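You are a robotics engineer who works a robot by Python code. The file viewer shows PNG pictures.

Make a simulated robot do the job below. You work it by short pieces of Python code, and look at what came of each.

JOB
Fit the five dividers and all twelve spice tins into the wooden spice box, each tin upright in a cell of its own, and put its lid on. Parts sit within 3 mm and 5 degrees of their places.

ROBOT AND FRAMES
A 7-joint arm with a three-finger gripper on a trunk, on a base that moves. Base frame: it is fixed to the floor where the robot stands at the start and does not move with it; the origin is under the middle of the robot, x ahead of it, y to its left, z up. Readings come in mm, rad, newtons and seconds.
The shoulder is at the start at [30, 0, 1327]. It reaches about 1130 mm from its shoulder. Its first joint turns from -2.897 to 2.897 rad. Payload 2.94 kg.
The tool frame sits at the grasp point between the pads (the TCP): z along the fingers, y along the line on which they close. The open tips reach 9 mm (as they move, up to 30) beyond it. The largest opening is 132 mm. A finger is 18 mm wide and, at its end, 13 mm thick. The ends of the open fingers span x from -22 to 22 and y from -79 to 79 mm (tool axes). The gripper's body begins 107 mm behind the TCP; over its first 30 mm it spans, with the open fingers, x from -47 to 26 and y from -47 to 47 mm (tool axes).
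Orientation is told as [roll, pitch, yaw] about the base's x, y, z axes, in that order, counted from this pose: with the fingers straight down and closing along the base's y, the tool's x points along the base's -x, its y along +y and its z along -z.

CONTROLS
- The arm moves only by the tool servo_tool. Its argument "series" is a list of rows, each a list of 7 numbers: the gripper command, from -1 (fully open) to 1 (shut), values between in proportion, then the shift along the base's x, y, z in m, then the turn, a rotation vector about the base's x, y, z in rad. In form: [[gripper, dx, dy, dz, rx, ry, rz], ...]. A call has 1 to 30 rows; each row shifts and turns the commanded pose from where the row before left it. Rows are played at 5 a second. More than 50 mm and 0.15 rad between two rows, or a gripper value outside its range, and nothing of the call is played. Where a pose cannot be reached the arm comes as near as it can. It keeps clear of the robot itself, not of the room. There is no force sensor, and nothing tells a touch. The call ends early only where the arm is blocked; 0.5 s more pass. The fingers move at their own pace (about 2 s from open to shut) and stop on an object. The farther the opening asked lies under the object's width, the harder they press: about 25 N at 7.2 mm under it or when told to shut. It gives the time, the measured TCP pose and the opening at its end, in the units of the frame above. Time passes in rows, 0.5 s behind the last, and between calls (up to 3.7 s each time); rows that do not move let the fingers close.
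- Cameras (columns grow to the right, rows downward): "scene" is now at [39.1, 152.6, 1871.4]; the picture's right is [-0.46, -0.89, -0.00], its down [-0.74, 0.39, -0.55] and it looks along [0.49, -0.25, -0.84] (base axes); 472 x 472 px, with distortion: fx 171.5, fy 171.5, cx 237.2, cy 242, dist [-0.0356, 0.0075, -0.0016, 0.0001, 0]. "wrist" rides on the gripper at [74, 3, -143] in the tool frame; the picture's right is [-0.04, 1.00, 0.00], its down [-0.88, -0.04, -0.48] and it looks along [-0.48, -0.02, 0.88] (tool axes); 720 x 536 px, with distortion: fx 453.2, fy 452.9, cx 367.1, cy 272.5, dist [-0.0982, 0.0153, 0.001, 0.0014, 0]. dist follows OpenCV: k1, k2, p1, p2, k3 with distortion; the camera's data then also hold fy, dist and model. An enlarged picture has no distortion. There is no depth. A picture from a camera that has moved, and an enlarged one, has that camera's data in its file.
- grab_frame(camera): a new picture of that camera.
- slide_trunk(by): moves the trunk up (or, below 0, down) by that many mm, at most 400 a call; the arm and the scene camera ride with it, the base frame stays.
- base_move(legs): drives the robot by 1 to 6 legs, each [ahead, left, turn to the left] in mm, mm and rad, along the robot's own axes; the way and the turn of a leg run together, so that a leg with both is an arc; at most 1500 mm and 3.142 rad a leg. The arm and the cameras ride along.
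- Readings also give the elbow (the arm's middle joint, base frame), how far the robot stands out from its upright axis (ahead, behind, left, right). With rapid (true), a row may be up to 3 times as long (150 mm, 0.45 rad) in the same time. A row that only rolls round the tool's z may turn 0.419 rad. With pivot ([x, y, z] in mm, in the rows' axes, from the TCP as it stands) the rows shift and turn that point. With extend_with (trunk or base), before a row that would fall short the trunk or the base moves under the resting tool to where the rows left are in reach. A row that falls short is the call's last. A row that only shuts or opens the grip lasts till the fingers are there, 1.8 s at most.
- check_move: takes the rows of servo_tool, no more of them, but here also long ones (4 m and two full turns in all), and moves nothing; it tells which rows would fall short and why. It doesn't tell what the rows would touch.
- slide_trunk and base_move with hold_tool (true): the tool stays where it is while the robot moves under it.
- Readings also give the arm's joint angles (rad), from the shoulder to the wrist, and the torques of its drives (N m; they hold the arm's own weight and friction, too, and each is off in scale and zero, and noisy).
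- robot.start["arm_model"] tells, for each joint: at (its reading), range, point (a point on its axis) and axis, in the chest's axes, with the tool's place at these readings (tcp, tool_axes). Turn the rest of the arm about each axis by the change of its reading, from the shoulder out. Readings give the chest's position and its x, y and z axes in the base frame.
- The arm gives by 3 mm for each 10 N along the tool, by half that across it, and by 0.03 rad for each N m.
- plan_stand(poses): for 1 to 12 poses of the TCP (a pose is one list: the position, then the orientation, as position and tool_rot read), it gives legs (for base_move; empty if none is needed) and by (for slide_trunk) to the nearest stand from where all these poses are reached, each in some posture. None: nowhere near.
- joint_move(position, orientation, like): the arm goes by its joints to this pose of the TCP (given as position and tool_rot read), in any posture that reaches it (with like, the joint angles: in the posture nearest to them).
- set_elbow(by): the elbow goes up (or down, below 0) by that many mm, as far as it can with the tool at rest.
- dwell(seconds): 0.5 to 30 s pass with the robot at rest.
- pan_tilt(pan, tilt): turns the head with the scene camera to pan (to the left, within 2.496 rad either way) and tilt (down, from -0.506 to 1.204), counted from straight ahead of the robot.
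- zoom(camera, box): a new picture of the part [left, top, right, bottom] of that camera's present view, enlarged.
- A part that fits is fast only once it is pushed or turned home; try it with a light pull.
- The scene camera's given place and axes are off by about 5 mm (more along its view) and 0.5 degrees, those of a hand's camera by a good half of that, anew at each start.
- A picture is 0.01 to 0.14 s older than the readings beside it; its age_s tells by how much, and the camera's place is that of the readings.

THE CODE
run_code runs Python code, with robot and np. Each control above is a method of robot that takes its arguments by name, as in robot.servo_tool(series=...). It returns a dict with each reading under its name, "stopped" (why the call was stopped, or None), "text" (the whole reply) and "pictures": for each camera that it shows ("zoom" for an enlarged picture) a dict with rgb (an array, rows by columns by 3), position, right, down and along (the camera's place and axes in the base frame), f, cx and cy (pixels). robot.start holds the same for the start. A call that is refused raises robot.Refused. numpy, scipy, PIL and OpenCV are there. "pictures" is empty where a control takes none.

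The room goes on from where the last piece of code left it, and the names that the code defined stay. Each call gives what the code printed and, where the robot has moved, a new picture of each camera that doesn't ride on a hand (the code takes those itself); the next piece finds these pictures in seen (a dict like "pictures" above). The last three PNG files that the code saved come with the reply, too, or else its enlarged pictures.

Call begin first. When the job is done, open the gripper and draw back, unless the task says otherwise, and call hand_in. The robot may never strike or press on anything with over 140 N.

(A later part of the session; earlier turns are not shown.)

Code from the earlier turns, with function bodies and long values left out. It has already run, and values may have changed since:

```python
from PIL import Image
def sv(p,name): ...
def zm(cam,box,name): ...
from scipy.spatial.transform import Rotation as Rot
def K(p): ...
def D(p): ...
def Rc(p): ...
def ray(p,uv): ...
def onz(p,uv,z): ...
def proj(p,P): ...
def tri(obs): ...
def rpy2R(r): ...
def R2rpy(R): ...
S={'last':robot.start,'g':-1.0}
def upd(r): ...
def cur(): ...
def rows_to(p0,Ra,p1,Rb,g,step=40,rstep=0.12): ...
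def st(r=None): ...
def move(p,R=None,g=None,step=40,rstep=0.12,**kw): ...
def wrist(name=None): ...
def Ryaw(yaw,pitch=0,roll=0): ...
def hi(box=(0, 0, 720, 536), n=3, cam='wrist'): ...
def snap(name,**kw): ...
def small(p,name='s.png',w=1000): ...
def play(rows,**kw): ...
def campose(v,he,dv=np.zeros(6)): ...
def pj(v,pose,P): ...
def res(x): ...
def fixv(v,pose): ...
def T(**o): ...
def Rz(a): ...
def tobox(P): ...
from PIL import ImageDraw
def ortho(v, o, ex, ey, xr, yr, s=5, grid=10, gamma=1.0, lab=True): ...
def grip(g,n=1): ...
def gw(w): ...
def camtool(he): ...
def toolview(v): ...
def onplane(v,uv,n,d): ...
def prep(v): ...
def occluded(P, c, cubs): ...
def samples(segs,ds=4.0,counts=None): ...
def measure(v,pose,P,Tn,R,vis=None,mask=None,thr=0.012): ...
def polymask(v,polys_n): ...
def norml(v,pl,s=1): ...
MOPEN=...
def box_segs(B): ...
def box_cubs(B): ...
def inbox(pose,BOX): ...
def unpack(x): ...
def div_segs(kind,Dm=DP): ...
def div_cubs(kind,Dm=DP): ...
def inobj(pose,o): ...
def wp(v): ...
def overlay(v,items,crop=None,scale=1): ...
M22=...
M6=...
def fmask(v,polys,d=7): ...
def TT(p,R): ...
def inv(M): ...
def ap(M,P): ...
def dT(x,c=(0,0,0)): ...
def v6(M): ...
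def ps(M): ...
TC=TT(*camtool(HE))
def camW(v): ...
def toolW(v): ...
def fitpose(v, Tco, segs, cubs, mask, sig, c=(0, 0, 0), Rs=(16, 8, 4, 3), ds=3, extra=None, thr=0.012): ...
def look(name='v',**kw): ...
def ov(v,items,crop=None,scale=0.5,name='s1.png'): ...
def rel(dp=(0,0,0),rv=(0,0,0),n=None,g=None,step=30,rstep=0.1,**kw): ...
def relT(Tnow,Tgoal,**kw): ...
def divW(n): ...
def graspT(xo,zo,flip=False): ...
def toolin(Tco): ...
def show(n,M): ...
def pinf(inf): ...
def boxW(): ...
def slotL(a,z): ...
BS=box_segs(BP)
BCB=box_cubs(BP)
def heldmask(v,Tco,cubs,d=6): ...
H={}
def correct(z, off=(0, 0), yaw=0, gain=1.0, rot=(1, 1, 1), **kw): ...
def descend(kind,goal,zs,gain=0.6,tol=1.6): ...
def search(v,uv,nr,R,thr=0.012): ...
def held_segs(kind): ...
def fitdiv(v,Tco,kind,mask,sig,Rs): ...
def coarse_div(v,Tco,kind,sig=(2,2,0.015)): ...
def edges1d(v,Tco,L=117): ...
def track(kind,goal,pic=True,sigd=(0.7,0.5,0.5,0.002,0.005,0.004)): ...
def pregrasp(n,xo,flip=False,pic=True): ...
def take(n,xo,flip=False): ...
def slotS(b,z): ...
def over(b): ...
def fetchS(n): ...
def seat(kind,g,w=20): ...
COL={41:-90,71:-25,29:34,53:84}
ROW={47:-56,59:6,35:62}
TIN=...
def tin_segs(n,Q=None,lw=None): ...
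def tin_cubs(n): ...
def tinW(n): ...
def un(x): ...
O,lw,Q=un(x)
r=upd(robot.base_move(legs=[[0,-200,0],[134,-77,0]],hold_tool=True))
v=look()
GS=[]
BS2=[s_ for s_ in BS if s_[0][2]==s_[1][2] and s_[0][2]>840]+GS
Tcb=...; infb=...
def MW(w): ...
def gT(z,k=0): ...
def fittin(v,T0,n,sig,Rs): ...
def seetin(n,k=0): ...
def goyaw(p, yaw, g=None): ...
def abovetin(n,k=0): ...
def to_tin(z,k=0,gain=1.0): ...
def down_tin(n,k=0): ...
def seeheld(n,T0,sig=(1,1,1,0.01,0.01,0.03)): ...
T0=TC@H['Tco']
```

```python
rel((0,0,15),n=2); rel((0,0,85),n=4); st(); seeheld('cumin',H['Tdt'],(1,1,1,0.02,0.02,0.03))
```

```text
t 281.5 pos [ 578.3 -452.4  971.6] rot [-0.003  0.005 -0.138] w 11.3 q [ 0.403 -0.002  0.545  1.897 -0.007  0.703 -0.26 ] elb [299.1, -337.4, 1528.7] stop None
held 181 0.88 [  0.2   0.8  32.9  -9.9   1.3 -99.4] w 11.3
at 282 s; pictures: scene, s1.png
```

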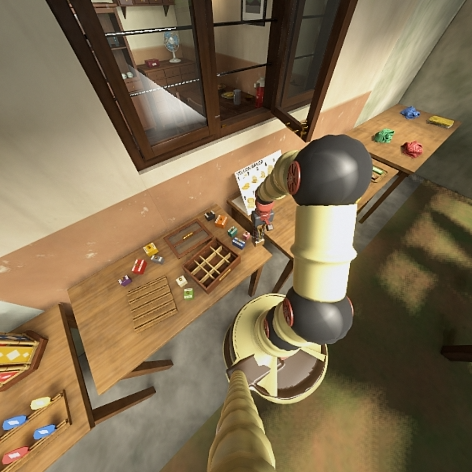

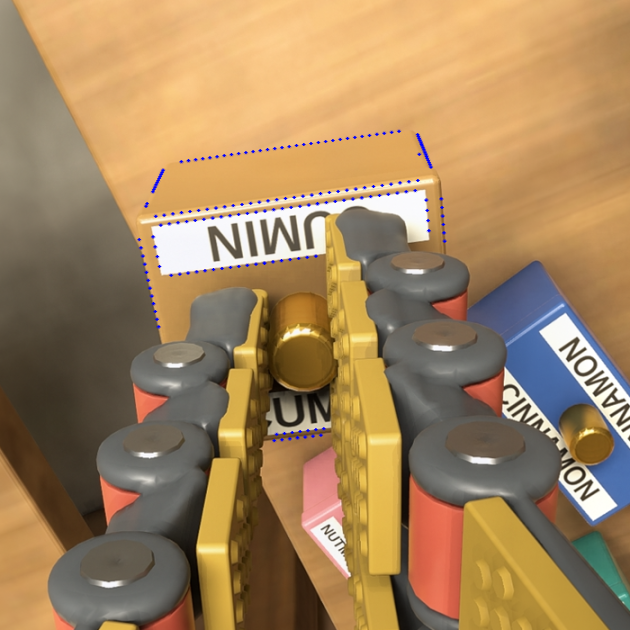

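```python
def cell(n): w,d=TIN[n][:2]; return TT([ROW[d],COL[w],851.3],np.eye(3))
H['tins']=[]
def trackT(n,sig=(0.5,0.5,0.5,0.004,0.004,0.01)):
    v=look(); goal=cell(n); fm=fmask(v,MW(S['last']['width'])); w,d=TIN[n][:2]
    T0b=inv(camW(v))@boxW(); T0=inv(TC)@H['Tdt']
    occ=BCB+H['occ']+H['tins']
    Tcb,infb=fitpose(v,T0b,BS2,occ,fm|heldmask(v,T0,[((-d/2,-w/2,-40),(d/2,w/2,0))],8),[3,3,3,0.005,0.005,0.008],c=(0,0,860),Rs=(20,10,5,3))
    Tbo=inv(Tcb)@T0; cb=inv(Tcb)[:3,3]
    Tcd,inf=fitpose(v,T0,tin_segs(n),tin_cubs(n),fm,sig,Rs=(6,4,3),ds=1.5,extra=lambda P,pose:~occluded(ap(Tbo,P),cb,occ))
    E=inv(goal)@inv(Tcb)@Tcd
    H.update(v=v,Tcd=Tcd,Tcb=Tcb,E=E,goal=goal,Tdt=TC@Tcd)
    print('fit',inf['n'],inf['inl'],infb['n'],infb['inl'],'inhand',np.round(v6(TC@Tcd@gT(0,H.get('k',0)))*[1,1,1,1e3,1e3,1e3],1),'ERR',np.round(v6(E)*[1,1,1,1e3,1e3,1e3],1),'z',S['last']['position'][2],'tq',S['last']['joint torques'][1])
    ov(v,[(Tcd,inf['P'],(0,0,255)),(Tcb,infb['P'],(0,255,0))],crop=(400,100,1700,1100),scale=0.55)
    return E
def overcell(n):
    Gt=boxW()@cell(n)@TT([0,0,76],np.eye(3))@inv(H['Tdt'])
    goyaw(np.r_[Gt[:2,3],980],R2rpy(Gt[:3,:3])[2]); move(Gt[:3,3],Gt[:3,:3]); st()
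    trackT(n); correct(43,step=10); trackT(n)
    for it in range(4):
        e=v6(H['E'])
        if max(abs(e[0]),abs(e[1]))>0.6 or abs(e[5])>0.012 or it==0: correct(40,gain=0.7); trackT(n)
overcell('cumin')
```

```text
t 285.8 pos [ 519.1 -128.8  958.1] rot [-0.01  -0.006  0.267] w 11.3 q [-0.391 -0.131  0.593  2.059 -0.014  0.611  0.136] elb [259.2, -234.9, 1539.9] stop None
fit 185 0.95 851 0.75 inhand [  0.3   0.7  32.6  -5.4   5.  -99.2] ERR [ 1.1  0.  73.6 -9.3  0.   1.6] z 957.8 tq -20.73
fit 184 0.98 831 0.73 inhand [  0.3   0.8  32.5  -5.2   3.6 -99.3] ERR [ 0.4  0.7 42.7 -3.1  4.5  1.3] z 927.0 tq -21.35
fit 185 0.97 747 0.71 inhand [  0.3   0.8  32.5  -5.1   3.3 -98.9] ERR [-1.  -0.3 39.5  2.2 -2.7 -7.8] z 925.0 tq -22.29
fit 185 0.98 768 0.71 inhand [  0.3   0.8  32.4  -4.9   3.2 -99.1] ERR [ 0.1  0.3 39.9  1.3 -1.3  1.2] z 926.1 tq -21.62
at 291 s; pictures: scene, s1.png
```

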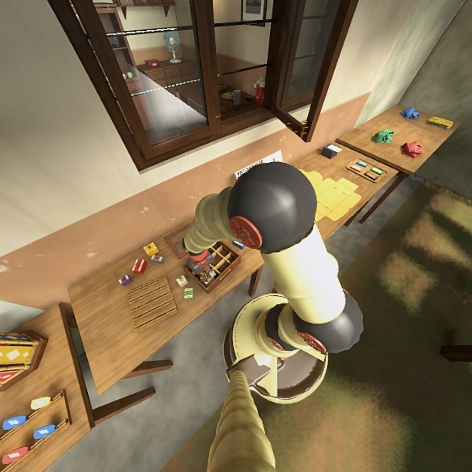

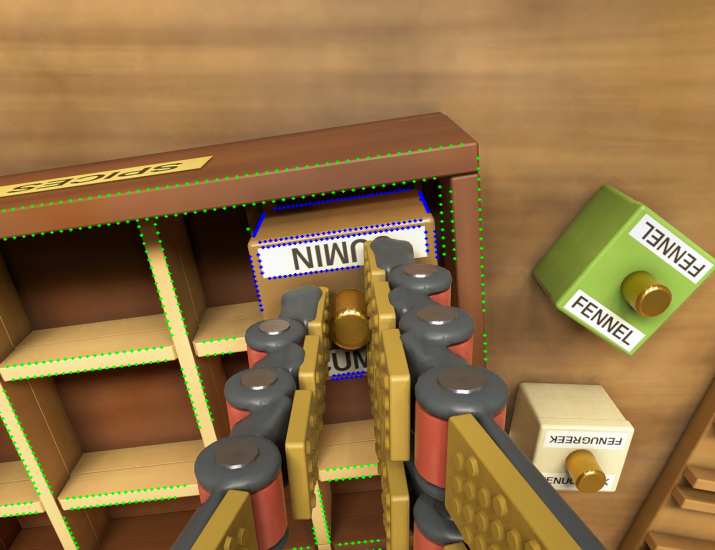

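```python
def lowerT(n,zs=(31,17,4)):
    for z in zs:
        correct(z,gain=0.6,step=5); trackT(n)
        if H['E'][2,3]-z>1.8: print('LAGGING'); return False
    return True
if lowerT('cumin'):
    correct(0,gain=0.5,step=3); trackT('cumin'); rel((0,0,-1.5)); trackT('cumin')
```

```text
fit 185 0.98 748 0.71 inhand [  0.4   0.8  32.4  -5.2   8.3 -99.5] ERR [ 0.2 -0.3 30.6  2.4  2.7  1.1] z 916.7 tq -22.02
fit 137 0.98 735 0.65 inhand [  0.4   0.8  32.4  -5.1   8.  -99.6] ERR [-0.5  0.1 17.9 -4.1 -2.8  1.2] z 903.2 tq -22.8
fit 103 0.89 703 0.67 inhand [  0.3   0.8  32.4  -5.3   8.3 -94.8] ERR [-0.3  0.2  3.6  2.8  5.1 -3.6] z 888.5 tq -22.02
fit 119 0.96 660 0.7 inhand [  0.5   0.7  32.2  -5.1   7.5 -95.2] ERR [-0.3 -0.2  0.1  2.4  4.2 -3.9] z 884.3 tq -23.46
fit 115 0.86 655 0.71 inhand [  0.5   0.6  32.2  -5.    8.7 -91. ] ERR [ 0.2 -0.3 -0.4  2.1  6.7 -8.5] z 884.0 tq -21.85
at 298 s; pictures: scene, s1.png
```

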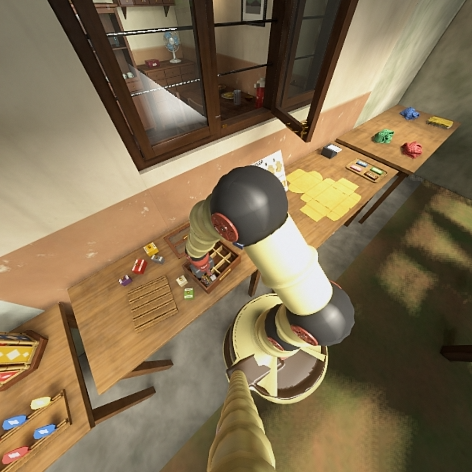

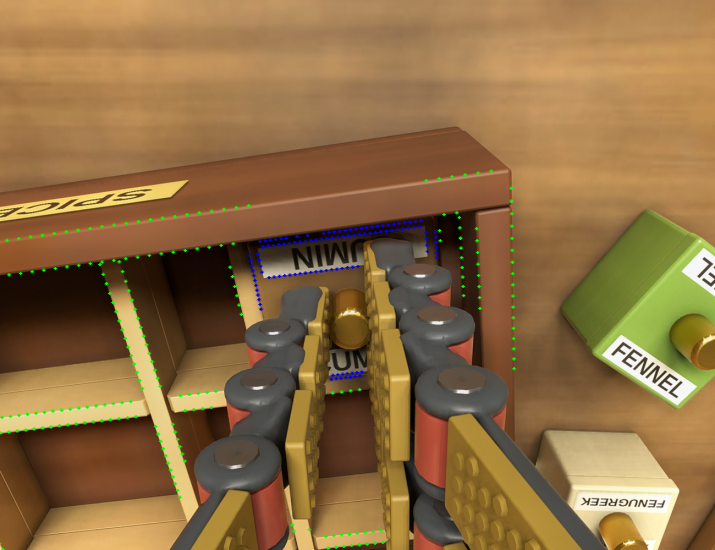

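```python
def release(n):
    rel((0,0,1)); grip(gw(17)); rel((0,0,30),step=15); rel((0,0,62)); 
    w,d=TIN[n][:2]; H['tins'].append(((ROW[d]-d/2,COL[w]-w/2,811),(ROW[d]+d/2,COL[w]+w/2,851.3))); H['tins'].append(((ROW[d]-7,COL[w]-7,851),(ROW[d]+7,COL[w]+7,866)))
    p=wrist(); Image.fromarray(p['rgb'][:400,100:620]).save('s0.png'); st()
release('cumin')
def pick(n,k=0):
    H['k']=k
    down_tin(n,k)
    T0=TC@H['Tco']; T0[:2,3]=[0,0.7]
    grip(1)
    rel((0,0,15),n=2); rel((0,0,85),n=4); st(); seeheld(n,T0)
def seeheld(n,T0,sig=(1,1,0.7,0.006,0.006,0.05)):
    v=look(); best=None
    for d in (0,0.05,-0.05,0.1,-0.1,0.16,-0.16,0.24,-0.24):
        Tco,inf=fittin(v,inv(TC)@T0@dT(np.r_[0,0,0,0,0,d]),n,sig,(10,6,4,3))
        if best is None or inf['n']*inf['inl']>best[1]['n']*best[1]['inl']: best=(Tco,inf)
    Tco,inf=best; H['Tdt']=TC@Tco
    print('held',inf['n'],inf['inl'],np.round(v6(H['Tdt']@gT(0,H.get('k',0)))*[1,1,1,1e3,1e3,1e3],1),'w',S['last']['width'])
    ov(v,[(Tco,inf['P'],(0,0,255))],crop=(700,300,1400,1000),scale=0.8,name='s2.png')
abovetin('cinnamon')
```

```text
t 300.9 pos [ 518.2 -127.2  975.1] rot [-0.003 -0.006  0.266] w 17.2 q [-0.393 -0.152  0.571  2.059 -0.005  0.656  0.131] elb [248.8, -237.3, 1545.2] stop None
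t 305.2 pos [ 661.6 -383.9  907.8] rot [ 0.004  0.002 -1.057] w 22.0 q [0.218 0.192 0.581 1.737 0.007 0.627 0.831] elb [385.8, -323.6, 1485.9] stop None
cinnamon 247 0.94 world shift [-0.   0.7 -1. ] tool in tin [-0.88 -3.28 67.24 -6.27 -6.18  0.36]
at 306 s; pictures: scene, s0.png, s1.png
```

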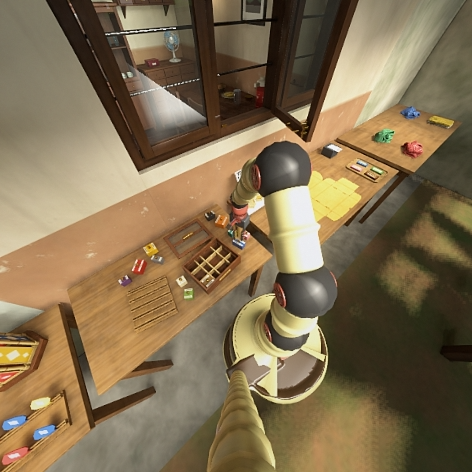

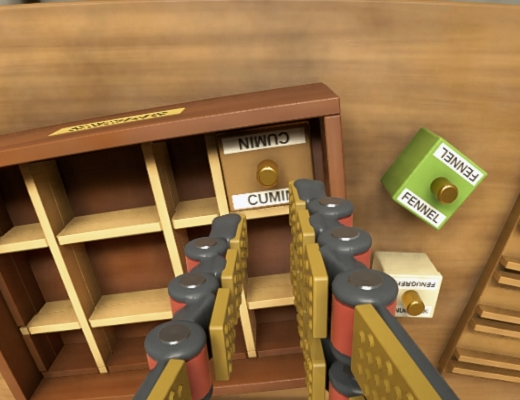

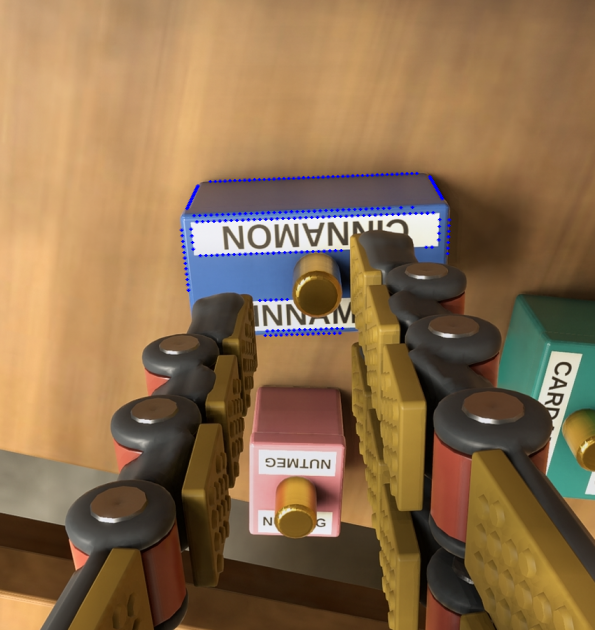

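```python
pick('cinnamon'); overcell('cinnamon')
```

```text
cinnamon 212 0.93 world shift [0.1 0.7 0.3] tool in tin [ 1.57 -0.34 37.56 -0.64 -1.83 -0.16]
cinnamon 201 0.92 world shift [ 0.  -0.6 -0.4] tool in tin [ 0.36  0.54 32.09 -0.82 -1.98 -0.84]
t 312.1 pos [ 664.  -383.1  972.6] rot [ 0.007  0.007 -1.054] w 11.3 q [0.218 0.124 0.52  1.737 0.017 0.759 0.826] elb [349.4, -315.4, 1513.7] stop None
held 199 0.92 [ 0.2  0.6 32.8  0.9 -0.8 11.9] w 11.3
t 316.7 pos [ 669.6 -189.3  963.8] rot [-0.006 -0.001  0.378] w 11.3 q [-0.169  0.127  0.534  1.737 -0.005  0.737 -0.204] elb [359.9, -241.8, 1513.9] stop None
fit 199 0.96 766 0.81 inhand [ 0.5  0.7 32.2  2.4  3.  12. ] ERR [-0.1  0.1 79.  -8.8  1.   1.2] z 964.1 tq -32.13
fit 198 0.95 702 0.74 inhand [ 0.4  0.7 32.4  3.2  3.9 12.5] ERR [ 0.7 -1.2 42.2  1.6  3.4  0.6] z 926.0 tq -31.45
fit 199 0.96 705 0.74 inhand [ 0.4  0.7 32.4  3.8  4.3 12.7] ERR [-0.2 -0.7 40.1  0.7  3.2  0.4] z 924.3 tq -31.59
fit 199 0.96 697 0.74 inhand [ 0.4  0.7 32.4  4.5  4.1 13.1] ERR [-0.   0.4 39.5 -1.2 -7.8  0.1] z 923.7 tq -30.87
at 321 s; pictures: scene, s2.png, s1.png
```

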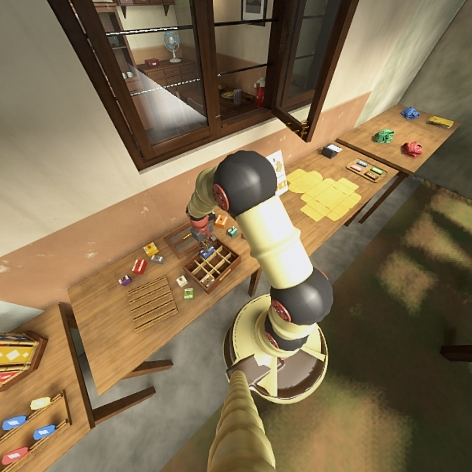

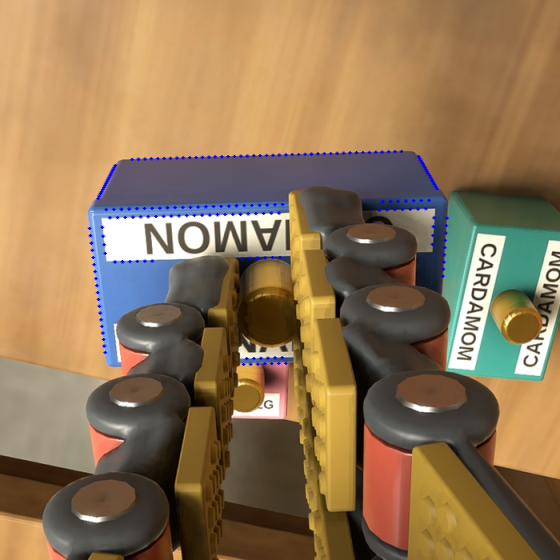

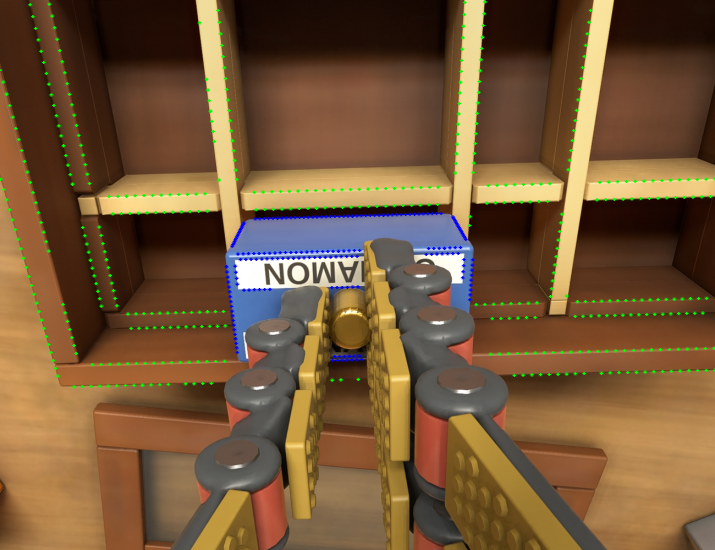

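```python
def place(n):
    if not lowerT(n): return False
    correct(-0.3,gain=0.5,step=3); trackT(n)
    if H['E'][2,3]>0.3: rel((0,0,-1.5)); trackT(n)
    if H['E'][2,3]>1.2: print('NOT DOWN'); return False
    release(n); return True
if place('cinnamon'): abovetin('nutmeg')
```

```text
fit 196 0.85 666 0.75 inhand [ 0.6  0.6 32.1  7.6 14.2 13.8] ERR [-0.2 -0.4 31.6 -4.5  5.  -0.4] z 916.6 tq -32.72
fit 143 0.94 622 0.81 inhand [ 0.4  0.7 32.5  7.4 11.3 13.3] ERR [-0.   0.2 15.6 -5.3  2.1  0.1] z 898.9 tq -32.83
fit 130 0.88 544 0.76 inhand [ 0.6  0.6 32.   7.8 11.7 13.8] ERR [ 0.   0.   4.6  5.7  3.5 -1. ] z 888.4 tq -33.61
fit 126 0.92 539 0.7 inhand [ 0.6  0.7 31.9  8.2 12.8 13.8] ERR [ 0.2  0.2  1.   1.1  1.3 -1.4] z 883.8 tq -31.66
fit 126 0.88 540 0.69 inhand [ 0.7  0.8 31.7  8.7 14.9 13.5] ERR [-0.   0.2  1.2 -0.8 -0.3 -0.3] z 883.7 tq -29.87
t 331.6 pos [ 670.9 -189.7  973.5] rot [ 0.008 -0.013  0.377] w 17.4 q [-0.161  0.112  0.527  1.737  0.016  0.752 -0.227] elb [349.1, -243.7, 1515.4] stop None
t 336.1 pos [ 690.4 -447.6  904.2] rot [-0.003  0.003 -1.136] w 22.2 q [0.319 0.29  0.555 1.611 0.003 0.684 0.815] elb [405.0, -355.1, 1469.7] stop None
nutmeg 136 0.92 world shift [-2.5 -0.4  1.6] tool in tin [-0.52 -0.94 62.73 -2.37  5.83 -9.94]
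at 337 s; pictures: scene, s0.png, s1.png
```

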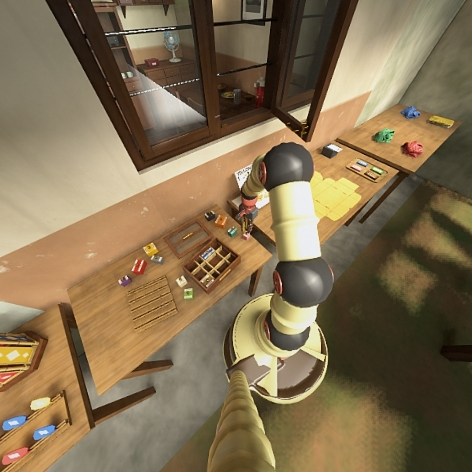

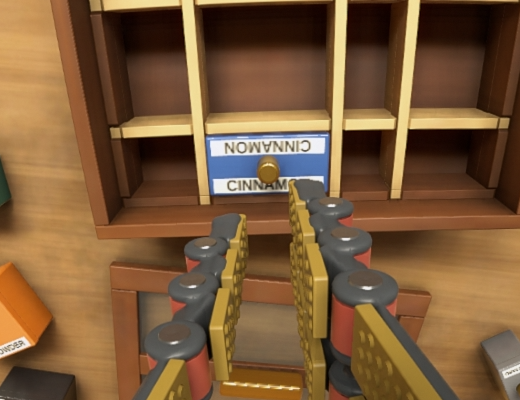

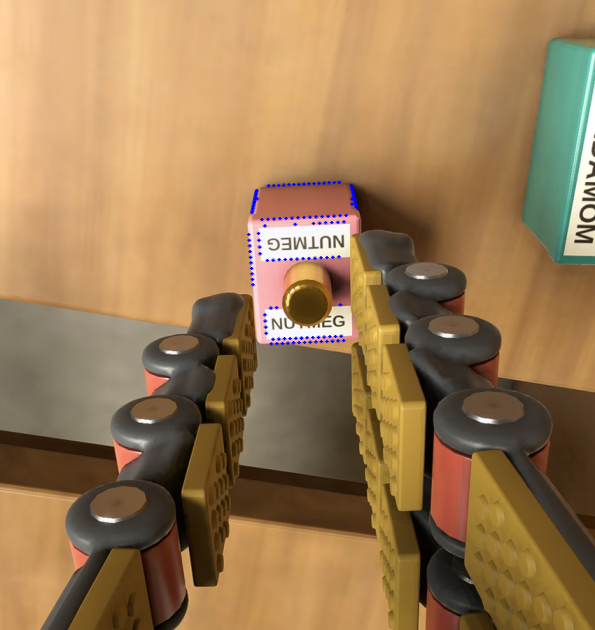

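```python
pick('nutmeg'); overcell('nutmeg')
```

```text
nutmeg 125 0.86 world shift [-0.9  0.7  0.4] tool in tin [-0.55  0.45 36.47  1.6   0.1   6.76]
nutmeg 112 0.91 world shift [1.4 1.2 0.1] tool in tin [-1.06 -1.31 34.15  2.85 -6.09 -1.73]
nutmeg 114 0.96 world shift [ 0.   0.8 -0.8] tool in tin [-0.12 -0.5  32.05  2.09 -5.92 -1.07]
t 343.2 pos [ 692.5 -449.7  970.8] rot [ 0.001 -0.001 -1.126] w 11.3 q [0.321 0.218 0.501 1.613 0.002 0.805 0.806] elb [374.6, -345.5, 1494.8] stop None
held 87 0.95 [ -0.1   0.4  31.5   5.6   7.7 -52.5] w 11.3
t 348.1 pos [ 647.3 -134.9  957.7] rot [ 0.001 -0.004  0.308] w 11.3 q [-0.276  0.106  0.557  1.754  0.003  0.714 -0.035] elb [348.5, -222.3, 1507.7] stop None
fit 73 0.93 773 0.81 inhand [  0.1   0.6  31.2   5.5  11.5 -51.8] ERR [-0.7 -1.8 74.7 -5.7  4.  -2.4] z 957.9 tq -29.03
fit 86 0.93 690 0.84 inhand [  0.2   0.7  30.7   6.   13.1 -47.4] ERR [ 1.3  0.9 44.7 -1.4 -3.5 -7.3] z 927.1 tq -30.92
fit 87 0.82 690 0.83 inhand [  0.3   0.7  30.4   6.8  13.3 -45.1] ERR [ 0.8 -0.2 40.  -2.8 -2.1 -0.9] z 921.2 tq -31.8
fit 86 0.83 689 0.84 inhand [  0.3   0.7  30.3   7.2  13.2 -44. ] ERR [ 0.1 -0.4 40.9 -3.1 -2.5 -2.1] z 923.0 tq -31.15
at 353 s; pictures: scene, s2.png, s1.png
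```

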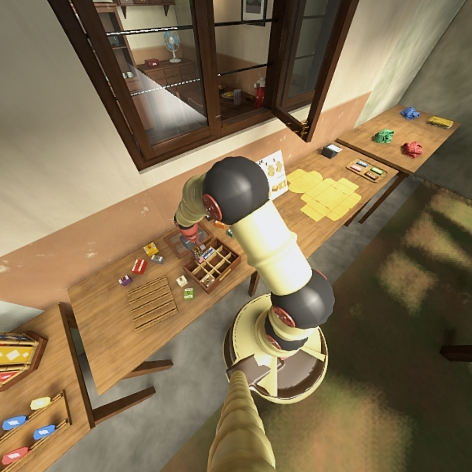

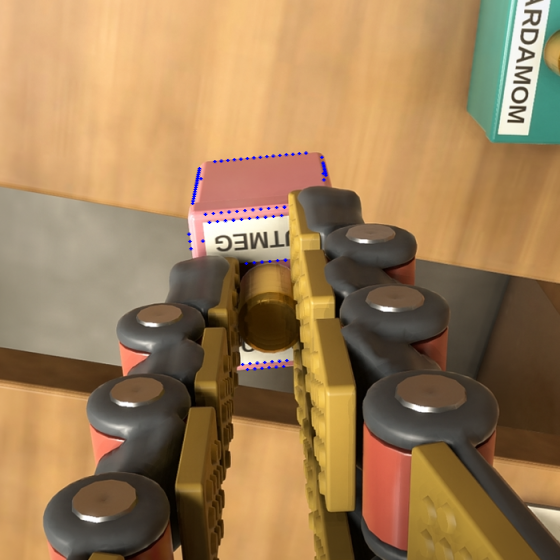

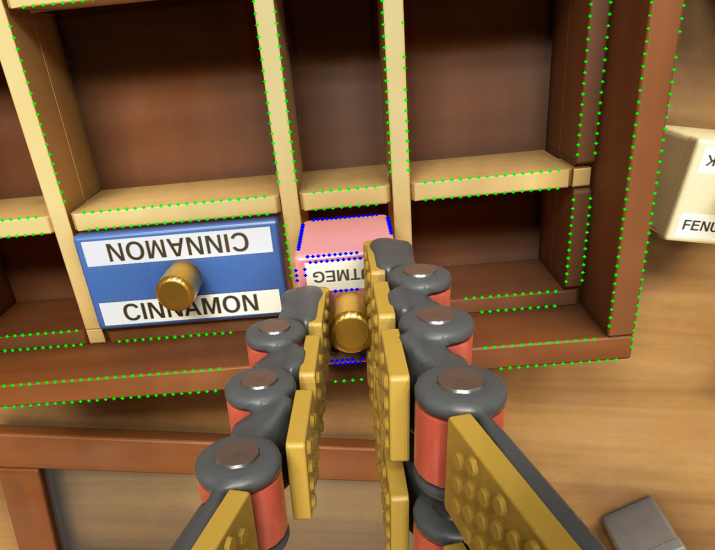

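```python
_trackT=trackT
def anchor(z):
    k=H.get('k',0); e=v6(H['Tdt']@gT(0,k)); H['Tdt0']=dT(np.r_[0.2,0.7,z,0,0,e[5]])@inv(gT(0,k))
def trackT(n):
    H['Tdt']=H['Tdt0'].copy(); return _trackT(n,sig=(0.4,0.4,0.3,0.003,0.003,0.015))
def pick(n,k=0):
    H['k']=k
    down_tin(n,k); z=H['e'][2]
    T0=TC@H['Tco']; T0[:2,3]=[0,0.7]
    grip(1)
    rel((0,0,15),n=2); rel((0,0,85),n=4); st(); seeheld(n,T0); anchor((z+H['Tdt'][2,3])/2)
anchor(31.9); trackT('nutmeg'); correct(39.5,gain=0.7); trackT('nutmeg')
if max(abs(H['E'][:2,3]))<0.8 and place('nutmeg'): abovetin('cardamom')
```

```text
fit 76 0.72 693 0.83 inhand [ -0.1   0.5  31.7   1.4   2.4 -56.6] ERR [  0.6  -0.7  39.5   2.3 -13.2  10.6] z 923.0 tq -31.01
fit 85 0.65 694 0.83 inhand [ -0.1   0.5  31.6   1.3   3.  -55.5] ERR [ 0.3  0.1 39.8  8.2 -5.4  0.7] z 924.0 tq -30.49
fit 77 0.82 674 0.83 inhand [ -0.1   0.5  31.6   1.6   4.  -57.7] ERR [-0.1  0.1 30.4  1.   3.5  3.1] z 912.7 tq -32.27
fit 64 0.88 641 0.8 inhand [ -0.2   0.4  31.8   1.1  -0.7 -55.7] ERR [ 0.5  0.7 16.7  2.1 -4.4  1.3] z 899.9 tq -31.89
fit 47 0.91 593 0.75 inhand [ -0.2   0.6  31.8   0.2  -0.3 -52.1] ERR [-0.2  0.   4.1  2.5  0.4 -3.2] z 886.9 tq -33.49
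fit 46 0.91 583 0.74 inhand [ -0.2   0.6  31.8   0.2  -0.3 -52. ] ERR [ 0.5 -0.2  0.6  2.5  0.5 -3.4] z 884.3 tq -31.56
fit 45 0.93 586 0.76 inhand [ -0.2   0.6  31.8   0.1  -0.3 -51.7] ERR [-0.  -0.4 -1.2  3.   0.5 -3.6] z 881.6 tq -30.26
t 365.1 pos [ 647.  -134.3  974.8] rot [-0.001  0.006  0.312] w 16.9 q [-0.281  0.093  0.538  1.749 -0.002  0.766 -0.028] elb [341.0, -224.8, 1515.8] stop None
t 369.3 pos [ 758.5 -387.1  904.9] rot [ 0.003 -0.001  0.369] w 22.0 q [ 0.188  0.391  0.518  1.475  0.005  0.754 -0.56 ] elb [444.9, -326.8, 1448.7] stop None
cardamom 200 0.97 world shift [ 0.5 -0.5 -0. ] tool in tin [-0.42  1.7  64.92  2.01 -4.27 -5.29]
at 370 s; pictures: scene, s0.png, s1.png
```

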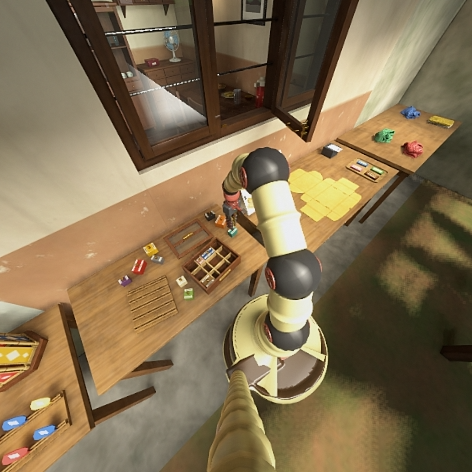

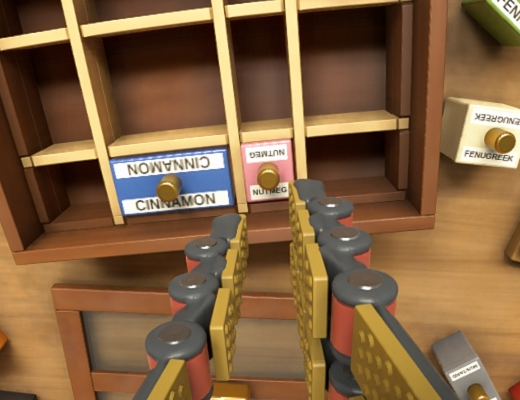

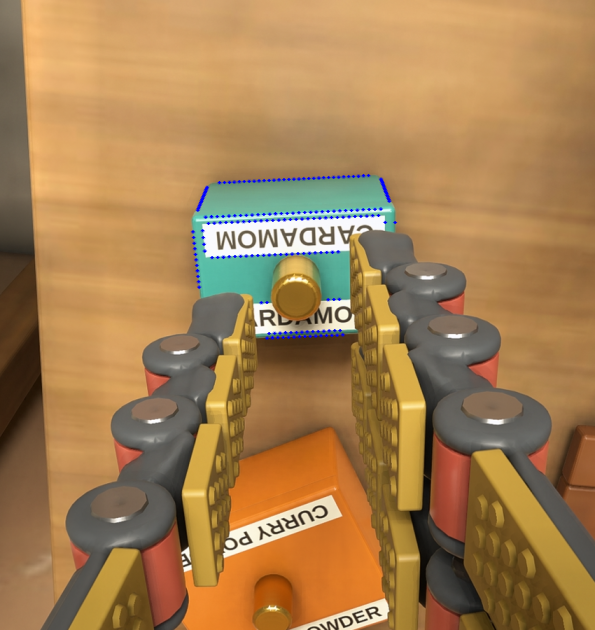

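```python
def ready():
    e=v6(H['E']); ok=max(abs(e[0]),abs(e[1]))<0.85 and abs(e[5])<0.016
    if not ok: print('NOT ALIGNED')
    return ok
def held_ok(): 
    ok=10.3<S['last']['width']<12.8
    if not ok: print('ODD WIDTH')
    return ok
def do(n,k=0):
    pick(n,k)
    if not held_ok(): return False
    overcell(n)
    return ready() and place(n)
if do('cardamom'): abovetin('curry')
```

```text
cardamom 150 0.97 world shift [ 0.6 -1.1 -0.5] tool in tin [-0.82 -1.59 37.53 -3.07  4.18  1.38]
cardamom 150 0.96 world shift [ 0.7 -1.1 -0.6] tool in tin [-0.62  0.54 31.98 -3.3  -7.04  1.  ]
t 375.4 pos [ 758.1 -386.8  973.5] rot [-0.001 -0.002  0.377] w 11.1 q [ 0.188  0.319  0.469  1.48   0.     0.867 -0.565] elb [413.8, -321.1, 1479.3] stop None
held 136 0.96 [ 0.4  0.8 32.1 -1.6  8.5 12.3] w 11.1
t 380.1 pos [632.9 -86.1 958.3] rot [ 0.002 -0.008  0.368] w 11.1 q [-0.377  0.101  0.564  1.745  0.005  0.721  0.007] elb [343.5, -202.9, 1509.9] stop None
fit 137 0.93 704 0.67 inhand [ 0.6  0.8 31.8 -1.3  8.1 10.4] ERR [ 2.3 -0.1 76.2  3.9 -0.1 -5.4] z 958.2 tq -31.18
fit 135 0.89 571 0.73 inhand [ 0.5  0.8 31.9 -1.7  7.5  7.4] ERR [-1.  -0.4 43.2 -0.4 -3.   9.1] z 927.2 tq -31.22
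fit 137 0.9 570 0.73 inhand [ 0.5  0.8 31.9 -1.2  7.7  8.2] ERR [-0.4  0.  40.4 -1.5 -0.8 -0.2] z 924.8 tq -31.49
fit 137 0.96 535 0.7 inhand [ 0.5  0.8 31.8  0.3  8.5 11.1] ERR [ 0.5 -0.3 31.5 -2.9  1.1 -3. ] z 915.8 tq -32.28
fit 98 0.85 512 0.75 inhand [ 0.4  0.8 32.1  0.1  2.5  9.3] ERR [ 0.  -0.  17.1  1.1 -0.2 -0.6] z 900.0 tq -32.05
fit 75 0.95 459 0.75 inhand [ 0.3  0.8 32.2 -0.   1.3 10. ] ERR [-0.8 -0.4  3.4  5.3  1.8 -0.5] z 887.8 tq -32.66
fit 76 0.93 429 0.73 inhand [ 0.3  0.7 32.2 -0.   1.3  9.9] ERR [ 0.3 -0.   0.3  5.6  3.2 -0.8] z 883.4 tq -31.64
t 393.2 pos [630.1 -86.1 979.6] rot [-0.008 -0.004  0.375] w 16.5 q [-0.384  0.077  0.546  1.749 -0.009  0.761  0.012] elb [330.2, -205.9, 1518.5] stop None
t 397.7 pos [ 867.2 -360.3  906.7] rot [0.002 0.001 0.738] w 21.9 q [ 0.122  0.641  0.403  1.166  0.002  0.929 -0.862] elb [506.2, -317.5, 1395.4] stop None
curry 301 0.99 world shift [ 0.2 -0.6 -0.5] tool in tin [-0.27  0.11 67.25  1.82 -2.98 -4.38]
at 398 s; pictures: scene, s2.png, s0.png, s1.png
```

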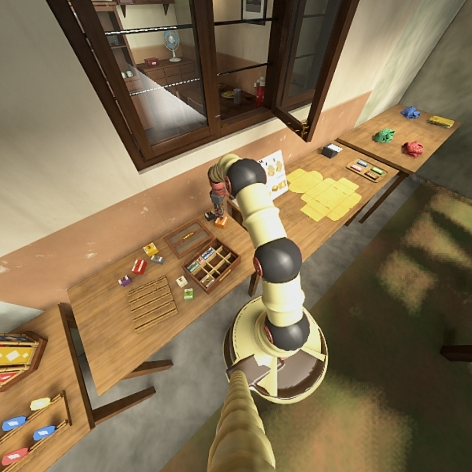

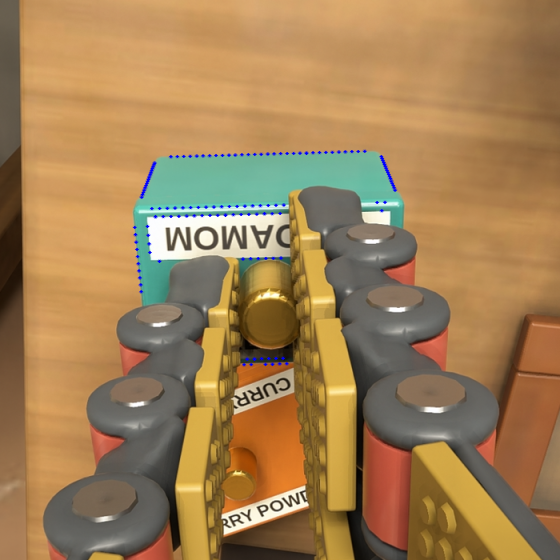

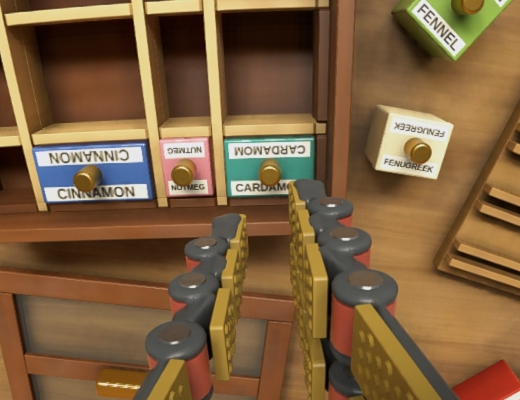

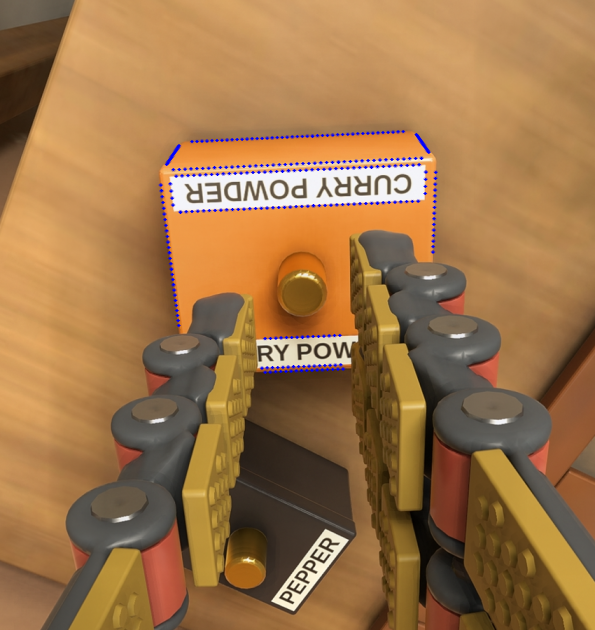

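```python
if do('curry'):
    move([700,-60,1000],Ryaw(0.35)); upd(robot.dwell(seconds=0.5))
    sc=robot.grab_frame(camera='scene')['pictures']['scene']; t,R=cur(); u=proj(sc,t+[0,0,120]); print(u)
    zs=zm('scene',[u[0]-35,u[1]-35,u[0]+35,u[1]+35],'s1.png')
    im=Image.fromarray(zs['rgb']).resize((944,944),Image.LANCZOS); d=ImageDraw.Draw(im)
    for z,col in ((-107,(255,0,0)),(-140,(0,255,0)),(-190,(0,255,255))):
        for (a,b) in (((47,47),(47,-47)),((47,-47),(-47,-47)),((-47,-47),(-47,47)),((-47,47),(47,47))):
            q=2*proj(zs,np.array([t+R@[a[0],a[1],z],t+R@[b[0],b[1],z]])); d.line(list(q.ravel()),fill=col)
    im.save('s1.png')
```

```text
curry 272 0.99 world shift [ 0.4 -0.3  0. ] tool in tin [ 0.18 -0.79 37.31 -5.14 -4.18  4.58]
curry 269 0.97 world shift [ 1.3  0.6 -1.3] tool in tin [ 0.07  0.19 32.6   1.21 -0.94  0.15]
t 403.9 pos [ 867.8 -358.8  971.6] rot [0.    0.003 0.744] w 11.2 q [ 0.12   0.585  0.361  1.164 -0.002  1.03  -0.862] elb [487.3, -315.6, 1421.5] stop None
held 266 0.98 [  0.4   0.8  32.8   1.    1.2 -22.3] w 11.2
t 407.7 pos [ 618.  -210.4  958.8] rot [ 0.002 -0.001  0.346] w 11.2 q [-0.138  0.     0.606  1.855  0.003  0.675 -0.209] elb [320.6, -254.2, 1526.5] stop None
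fit 266 0.95 904 0.77 inhand [  0.5   0.7  32.6   0.5   4.  -21.2] ERR [-1.1 -1.4 75.4  1.  -1.2  3.5] z 959.1 tq -27.77
fit 256 0.93 840 0.74 inhand [  0.5   0.7  32.7   1.3   5.1 -21. ] ERR [-1.1 -2.5 43.   1.1  1.2 -4.6] z 927.5 tq -27.17
fit 253 0.94 839 0.73 inhand [  0.5   0.8  32.6  -0.1   4.9 -21.2] ERR [ 0.2 -0.6 40.2  2.6  1.1 -4.6] z 924.4 tq -27.69
fit 252 0.94 846 0.73 inhand [  0.5   0.8  32.6  -0.1   4.9 -21.3] ERR [ 0.1 -0.1 40.3  2.2  2.7  4.3] z 923.9 tq -28.24
fit 254 0.93 794 0.76 inhand [  0.5   0.7  32.7  -0.    4.2 -20.9] ERR [-0.7  0.1 31.  -5.5 -1.2  3.6] z 914.9 tq -29.37
fit 215 0.95 772 0.76 inhand [  0.4   0.7  32.7   0.1   0.1 -21.3] ERR [-0.4  0.2 17.1 -7.2 -5.9  3.9] z 901.3 tq -27.5
fit 202 0.95 734 0.82 inhand [  0.5   0.7  32.7   0.3   0.6 -21.1] ERR [ 0.1  0.6  5.   5.2 -3.4 -3.9] z 888.9 tq -28.44
fit 191 0.95 700 0.8 inhand [  0.5   0.7  32.6   0.3   0.8 -21.9] ERR [-0.2 -0.   0.1  4.1 -2.6 -3. ] z 885.0 tq -27.5
t 421.2 pos [ 616.4 -208.8  977.6] rot [0.004 0.003 0.338] w 17.2 q [-0.141 -0.016  0.585  1.852  0.005  0.717 -0.199] elb [310.7, -252.7, 1532.6] stop None
[167.3249 226.6453]
at 423 s; pictures: scene, s2.png, s0.png, s1.png
```

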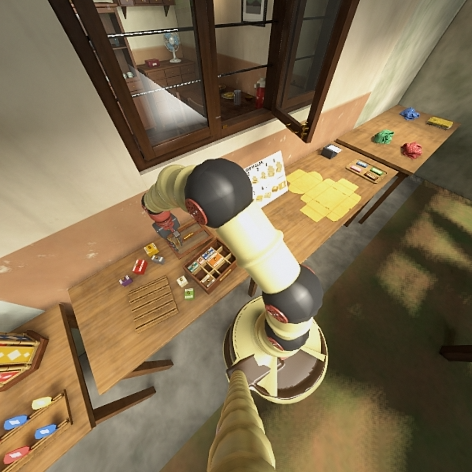

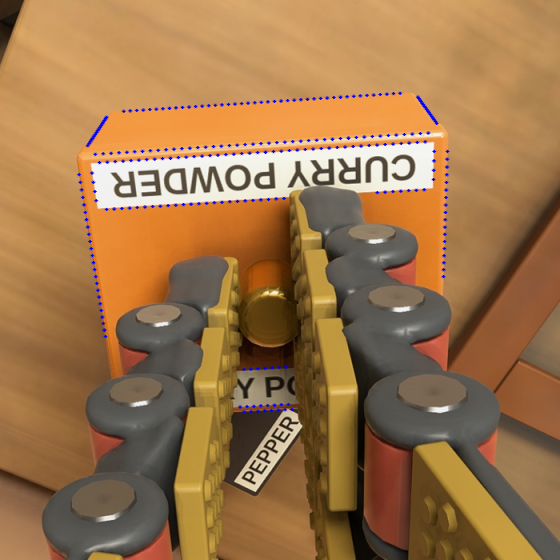

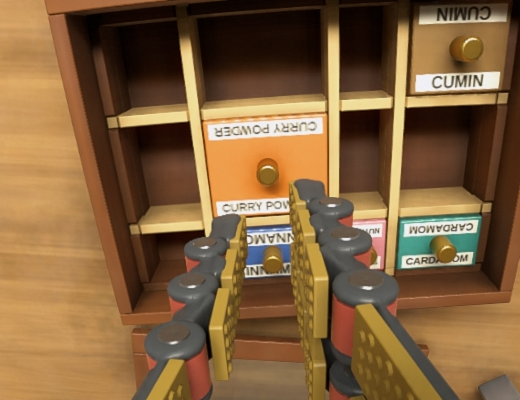

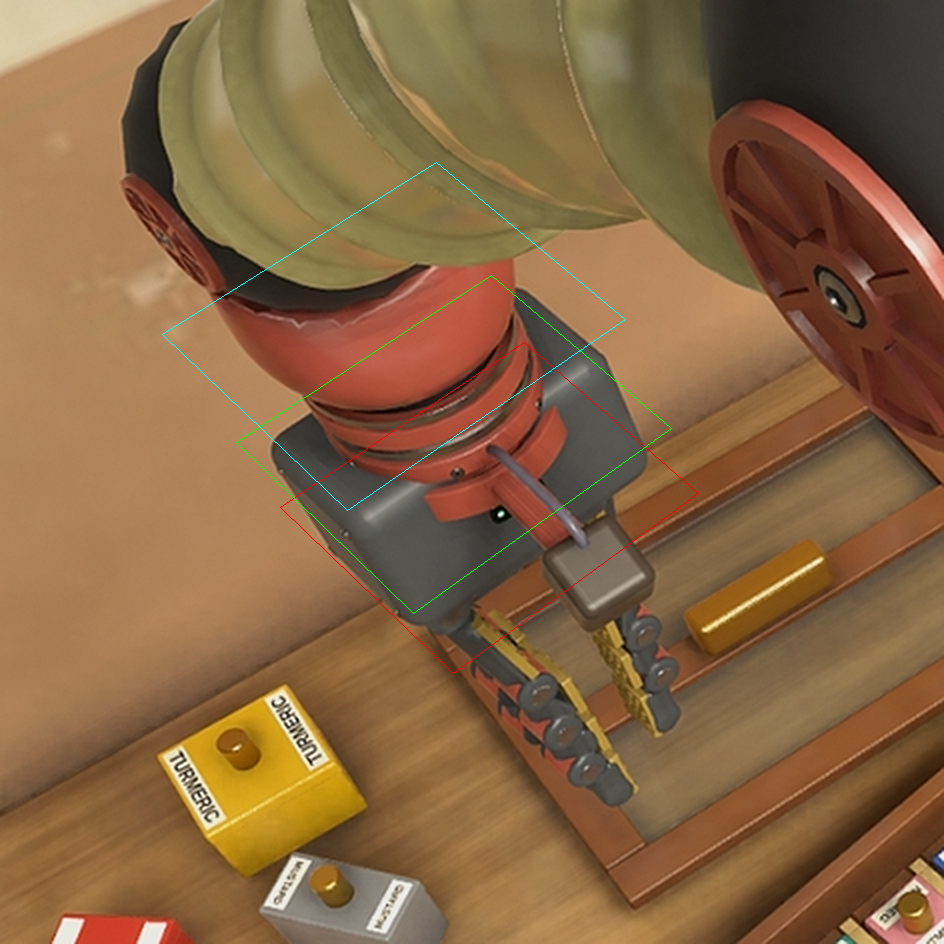

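```python
NW=np.array([0.976,0.2174,0])
def abovetin_wall(n):
    G=tinW(n)@gT(66,0); p=G[:3,3]
    goyaw(np.r_[(p-90*NW)[:2],975],R2rpy(G[:3,:3])[2],g=gw(22)); move(p-60*NW+[0,0,10],G[:3,:3],step=25)
    p0,Ra=cur(); print(robot.check_move(series=rows_to(p0,Ra,p-[0,0,34],G[:3,:3],S['g']))['text'])
    move(p,G[:3,:3],step=15); st(); seetin(n,0)
abovetin_wall('pepper')
```

```text
every row is in reach
t 429.3 pos [ 948.9 -313.   905.8] rot [-0.001  0.    -1.394] w 22.4 q [0.051 0.878 0.283 0.89  0.    1.084 1.344] elb [556.5, -295.5, 1335.1] stop None
pepper 208 0.87 world shift [ 0.5  0.2 -0.5] tool in tin [-0.33 -1.57 66.07 -0.65 -3.17  7.56]
at 430 s; pictures: scene, s1.png
```

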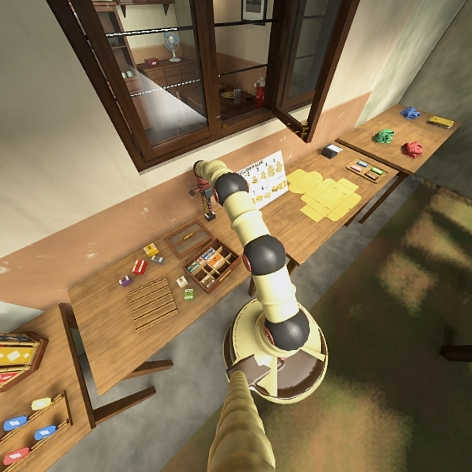

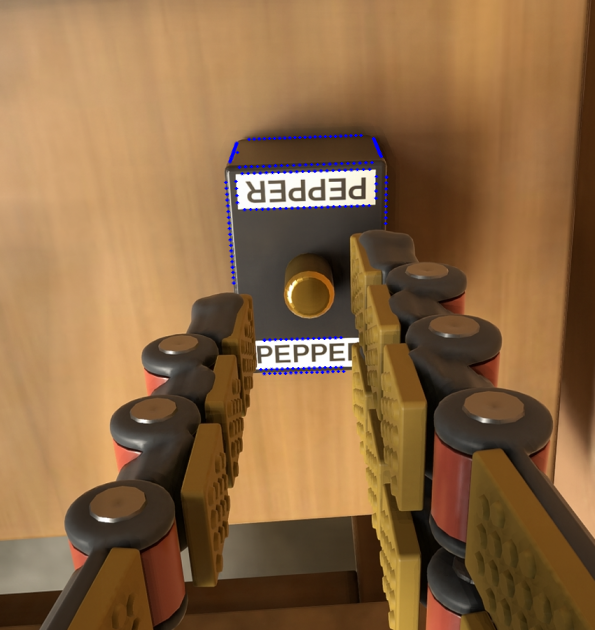

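```python
def pick(n,k=0):
    H['k']=k
    down_tin(n,k); z=H['e'][2]
    T0=TC@H['Tco']; T0[:2,3]=[0,0.7]
    grip(1)
    if n in ('pepper','turmeric'): rel((0,0,25),n=3); rel(-100*NW+[0,0,75],n=5)
    else: rel((0,0,15),n=2); rel((0,0,85),n=4)
    st(); seeheld(n,T0); anchor((z+H['Tdt'][2,3])/2)
if do('pepper'): abovetin('fenugreek')
```

```text
pepper 186 0.91 world shift [0.4 0.6 0.2] tool in tin [-0.11  1.41 36.07 -2.19 -4.38 -2.58]
pepper 182 0.92 world shift [0.4 0.5 0.4] tool in tin [ 0.01 -0.05 32.49  2.32  2.36 -3.22]
t 437.2 pos [ 852.1 -333.6  974.5] rot [ 0.002  0.005 -1.404] w 11.2 q [0.089 0.525 0.398 1.223 0.009 0.99  1.311] elb [474.5, -304.4, 1437.2] stop None
held 162 0.93 [  0.4   0.8  32.9   0.4  -1.8 -37.8] w 11.2
t 442.3 pos [ 637.7 -269.9  958.5] rot [-0.003 -0.001  0.324] w 11.2 q [-0.009  0.033  0.606  1.805 -0.002  0.691 -0.312] elb [338.0, -270.5, 1518.1] stop None
fit 158 0.93 689 0.74 inhand [  0.5   0.8  32.8   1.9   2.6 -36.8] ERR [-1.9 -0.  74.5 -7.3 -6.  -5.2] z 958.4 tq -28.67
fit 160 0.96 588 0.75 inhand [  0.5   0.7  32.6  -0.2   2.5 -36.2] ERR [ 1.6  0.3 43.3  1.2  6.3  4.3] z 928.1 tq -29.59
fit 162 0.98 603 0.73 inhand [  0.5   0.7  32.7  -0.    2.8 -36.4] ERR [-0.4  0.9 41.  -0.2  4.9  3.3] z 926.0 tq -29.05
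fit 162 0.98 584 0.76 inhand [  0.5   0.7  32.6  -1.2   2.8 -36.3] ERR [-0.  -0.  39.1  0.7 -5.1  4.4] z 923.6 tq -29.05
fit 162 0.97 558 0.75 inhand [  0.5   0.7  32.6  -1.7   2.3 -36.2] ERR [ 0.8 -0.5 30.6  1.7 -3.5 -4.5] z 915.4 tq -29.37
fit 130 0.93 526 0.72 inhand [  0.5   0.7  32.7   0.4   0.4 -36.3] ERR [-0.6 -0.4 17.3 -1.4 -4.7 -4.9] z 900.6 tq -29.36
fit 112 0.94 466 0.73 inhand [  0.4   0.7  32.8   0.3   0.2 -36.4] ERR [-0.8 -0.8  4.4  3.9  2.1  2.7] z 887.7 tq -30.35
fit 108 0.86 454 0.73 inhand [  0.4   0.6  32.8   0.3  -0.2 -36.2] ERR [ 0.1 -0.5  0.2 -1.7  0.8  4. ] z 884.9 tq -29.32
t 455.3 pos [ 640.5 -268.6  977.9] rot [-0.001  0.005  0.332] w 17.3 q [-0.009  0.019  0.585  1.799  0.002  0.738 -0.323] elb [324.7, -270.6, 1526.3] stop None
t 459.1 pos [590.3  -8.1 906. ] rot [ 0.003 -0.003  0.192] w 22.1 q [-0.555  0.159  0.639  1.723  0.     0.614  0.365] elb [352.7, -157.9, 1488.9] stop None
fenugreek 169 0.96 world shift [ 0.7 -0.4  0.3] tool in tin [ 1.28 -2.48 65.74  1.26  2.97  3.83]
at 460 s; pictures: scene, s2.png, s0.png, s1.png
```

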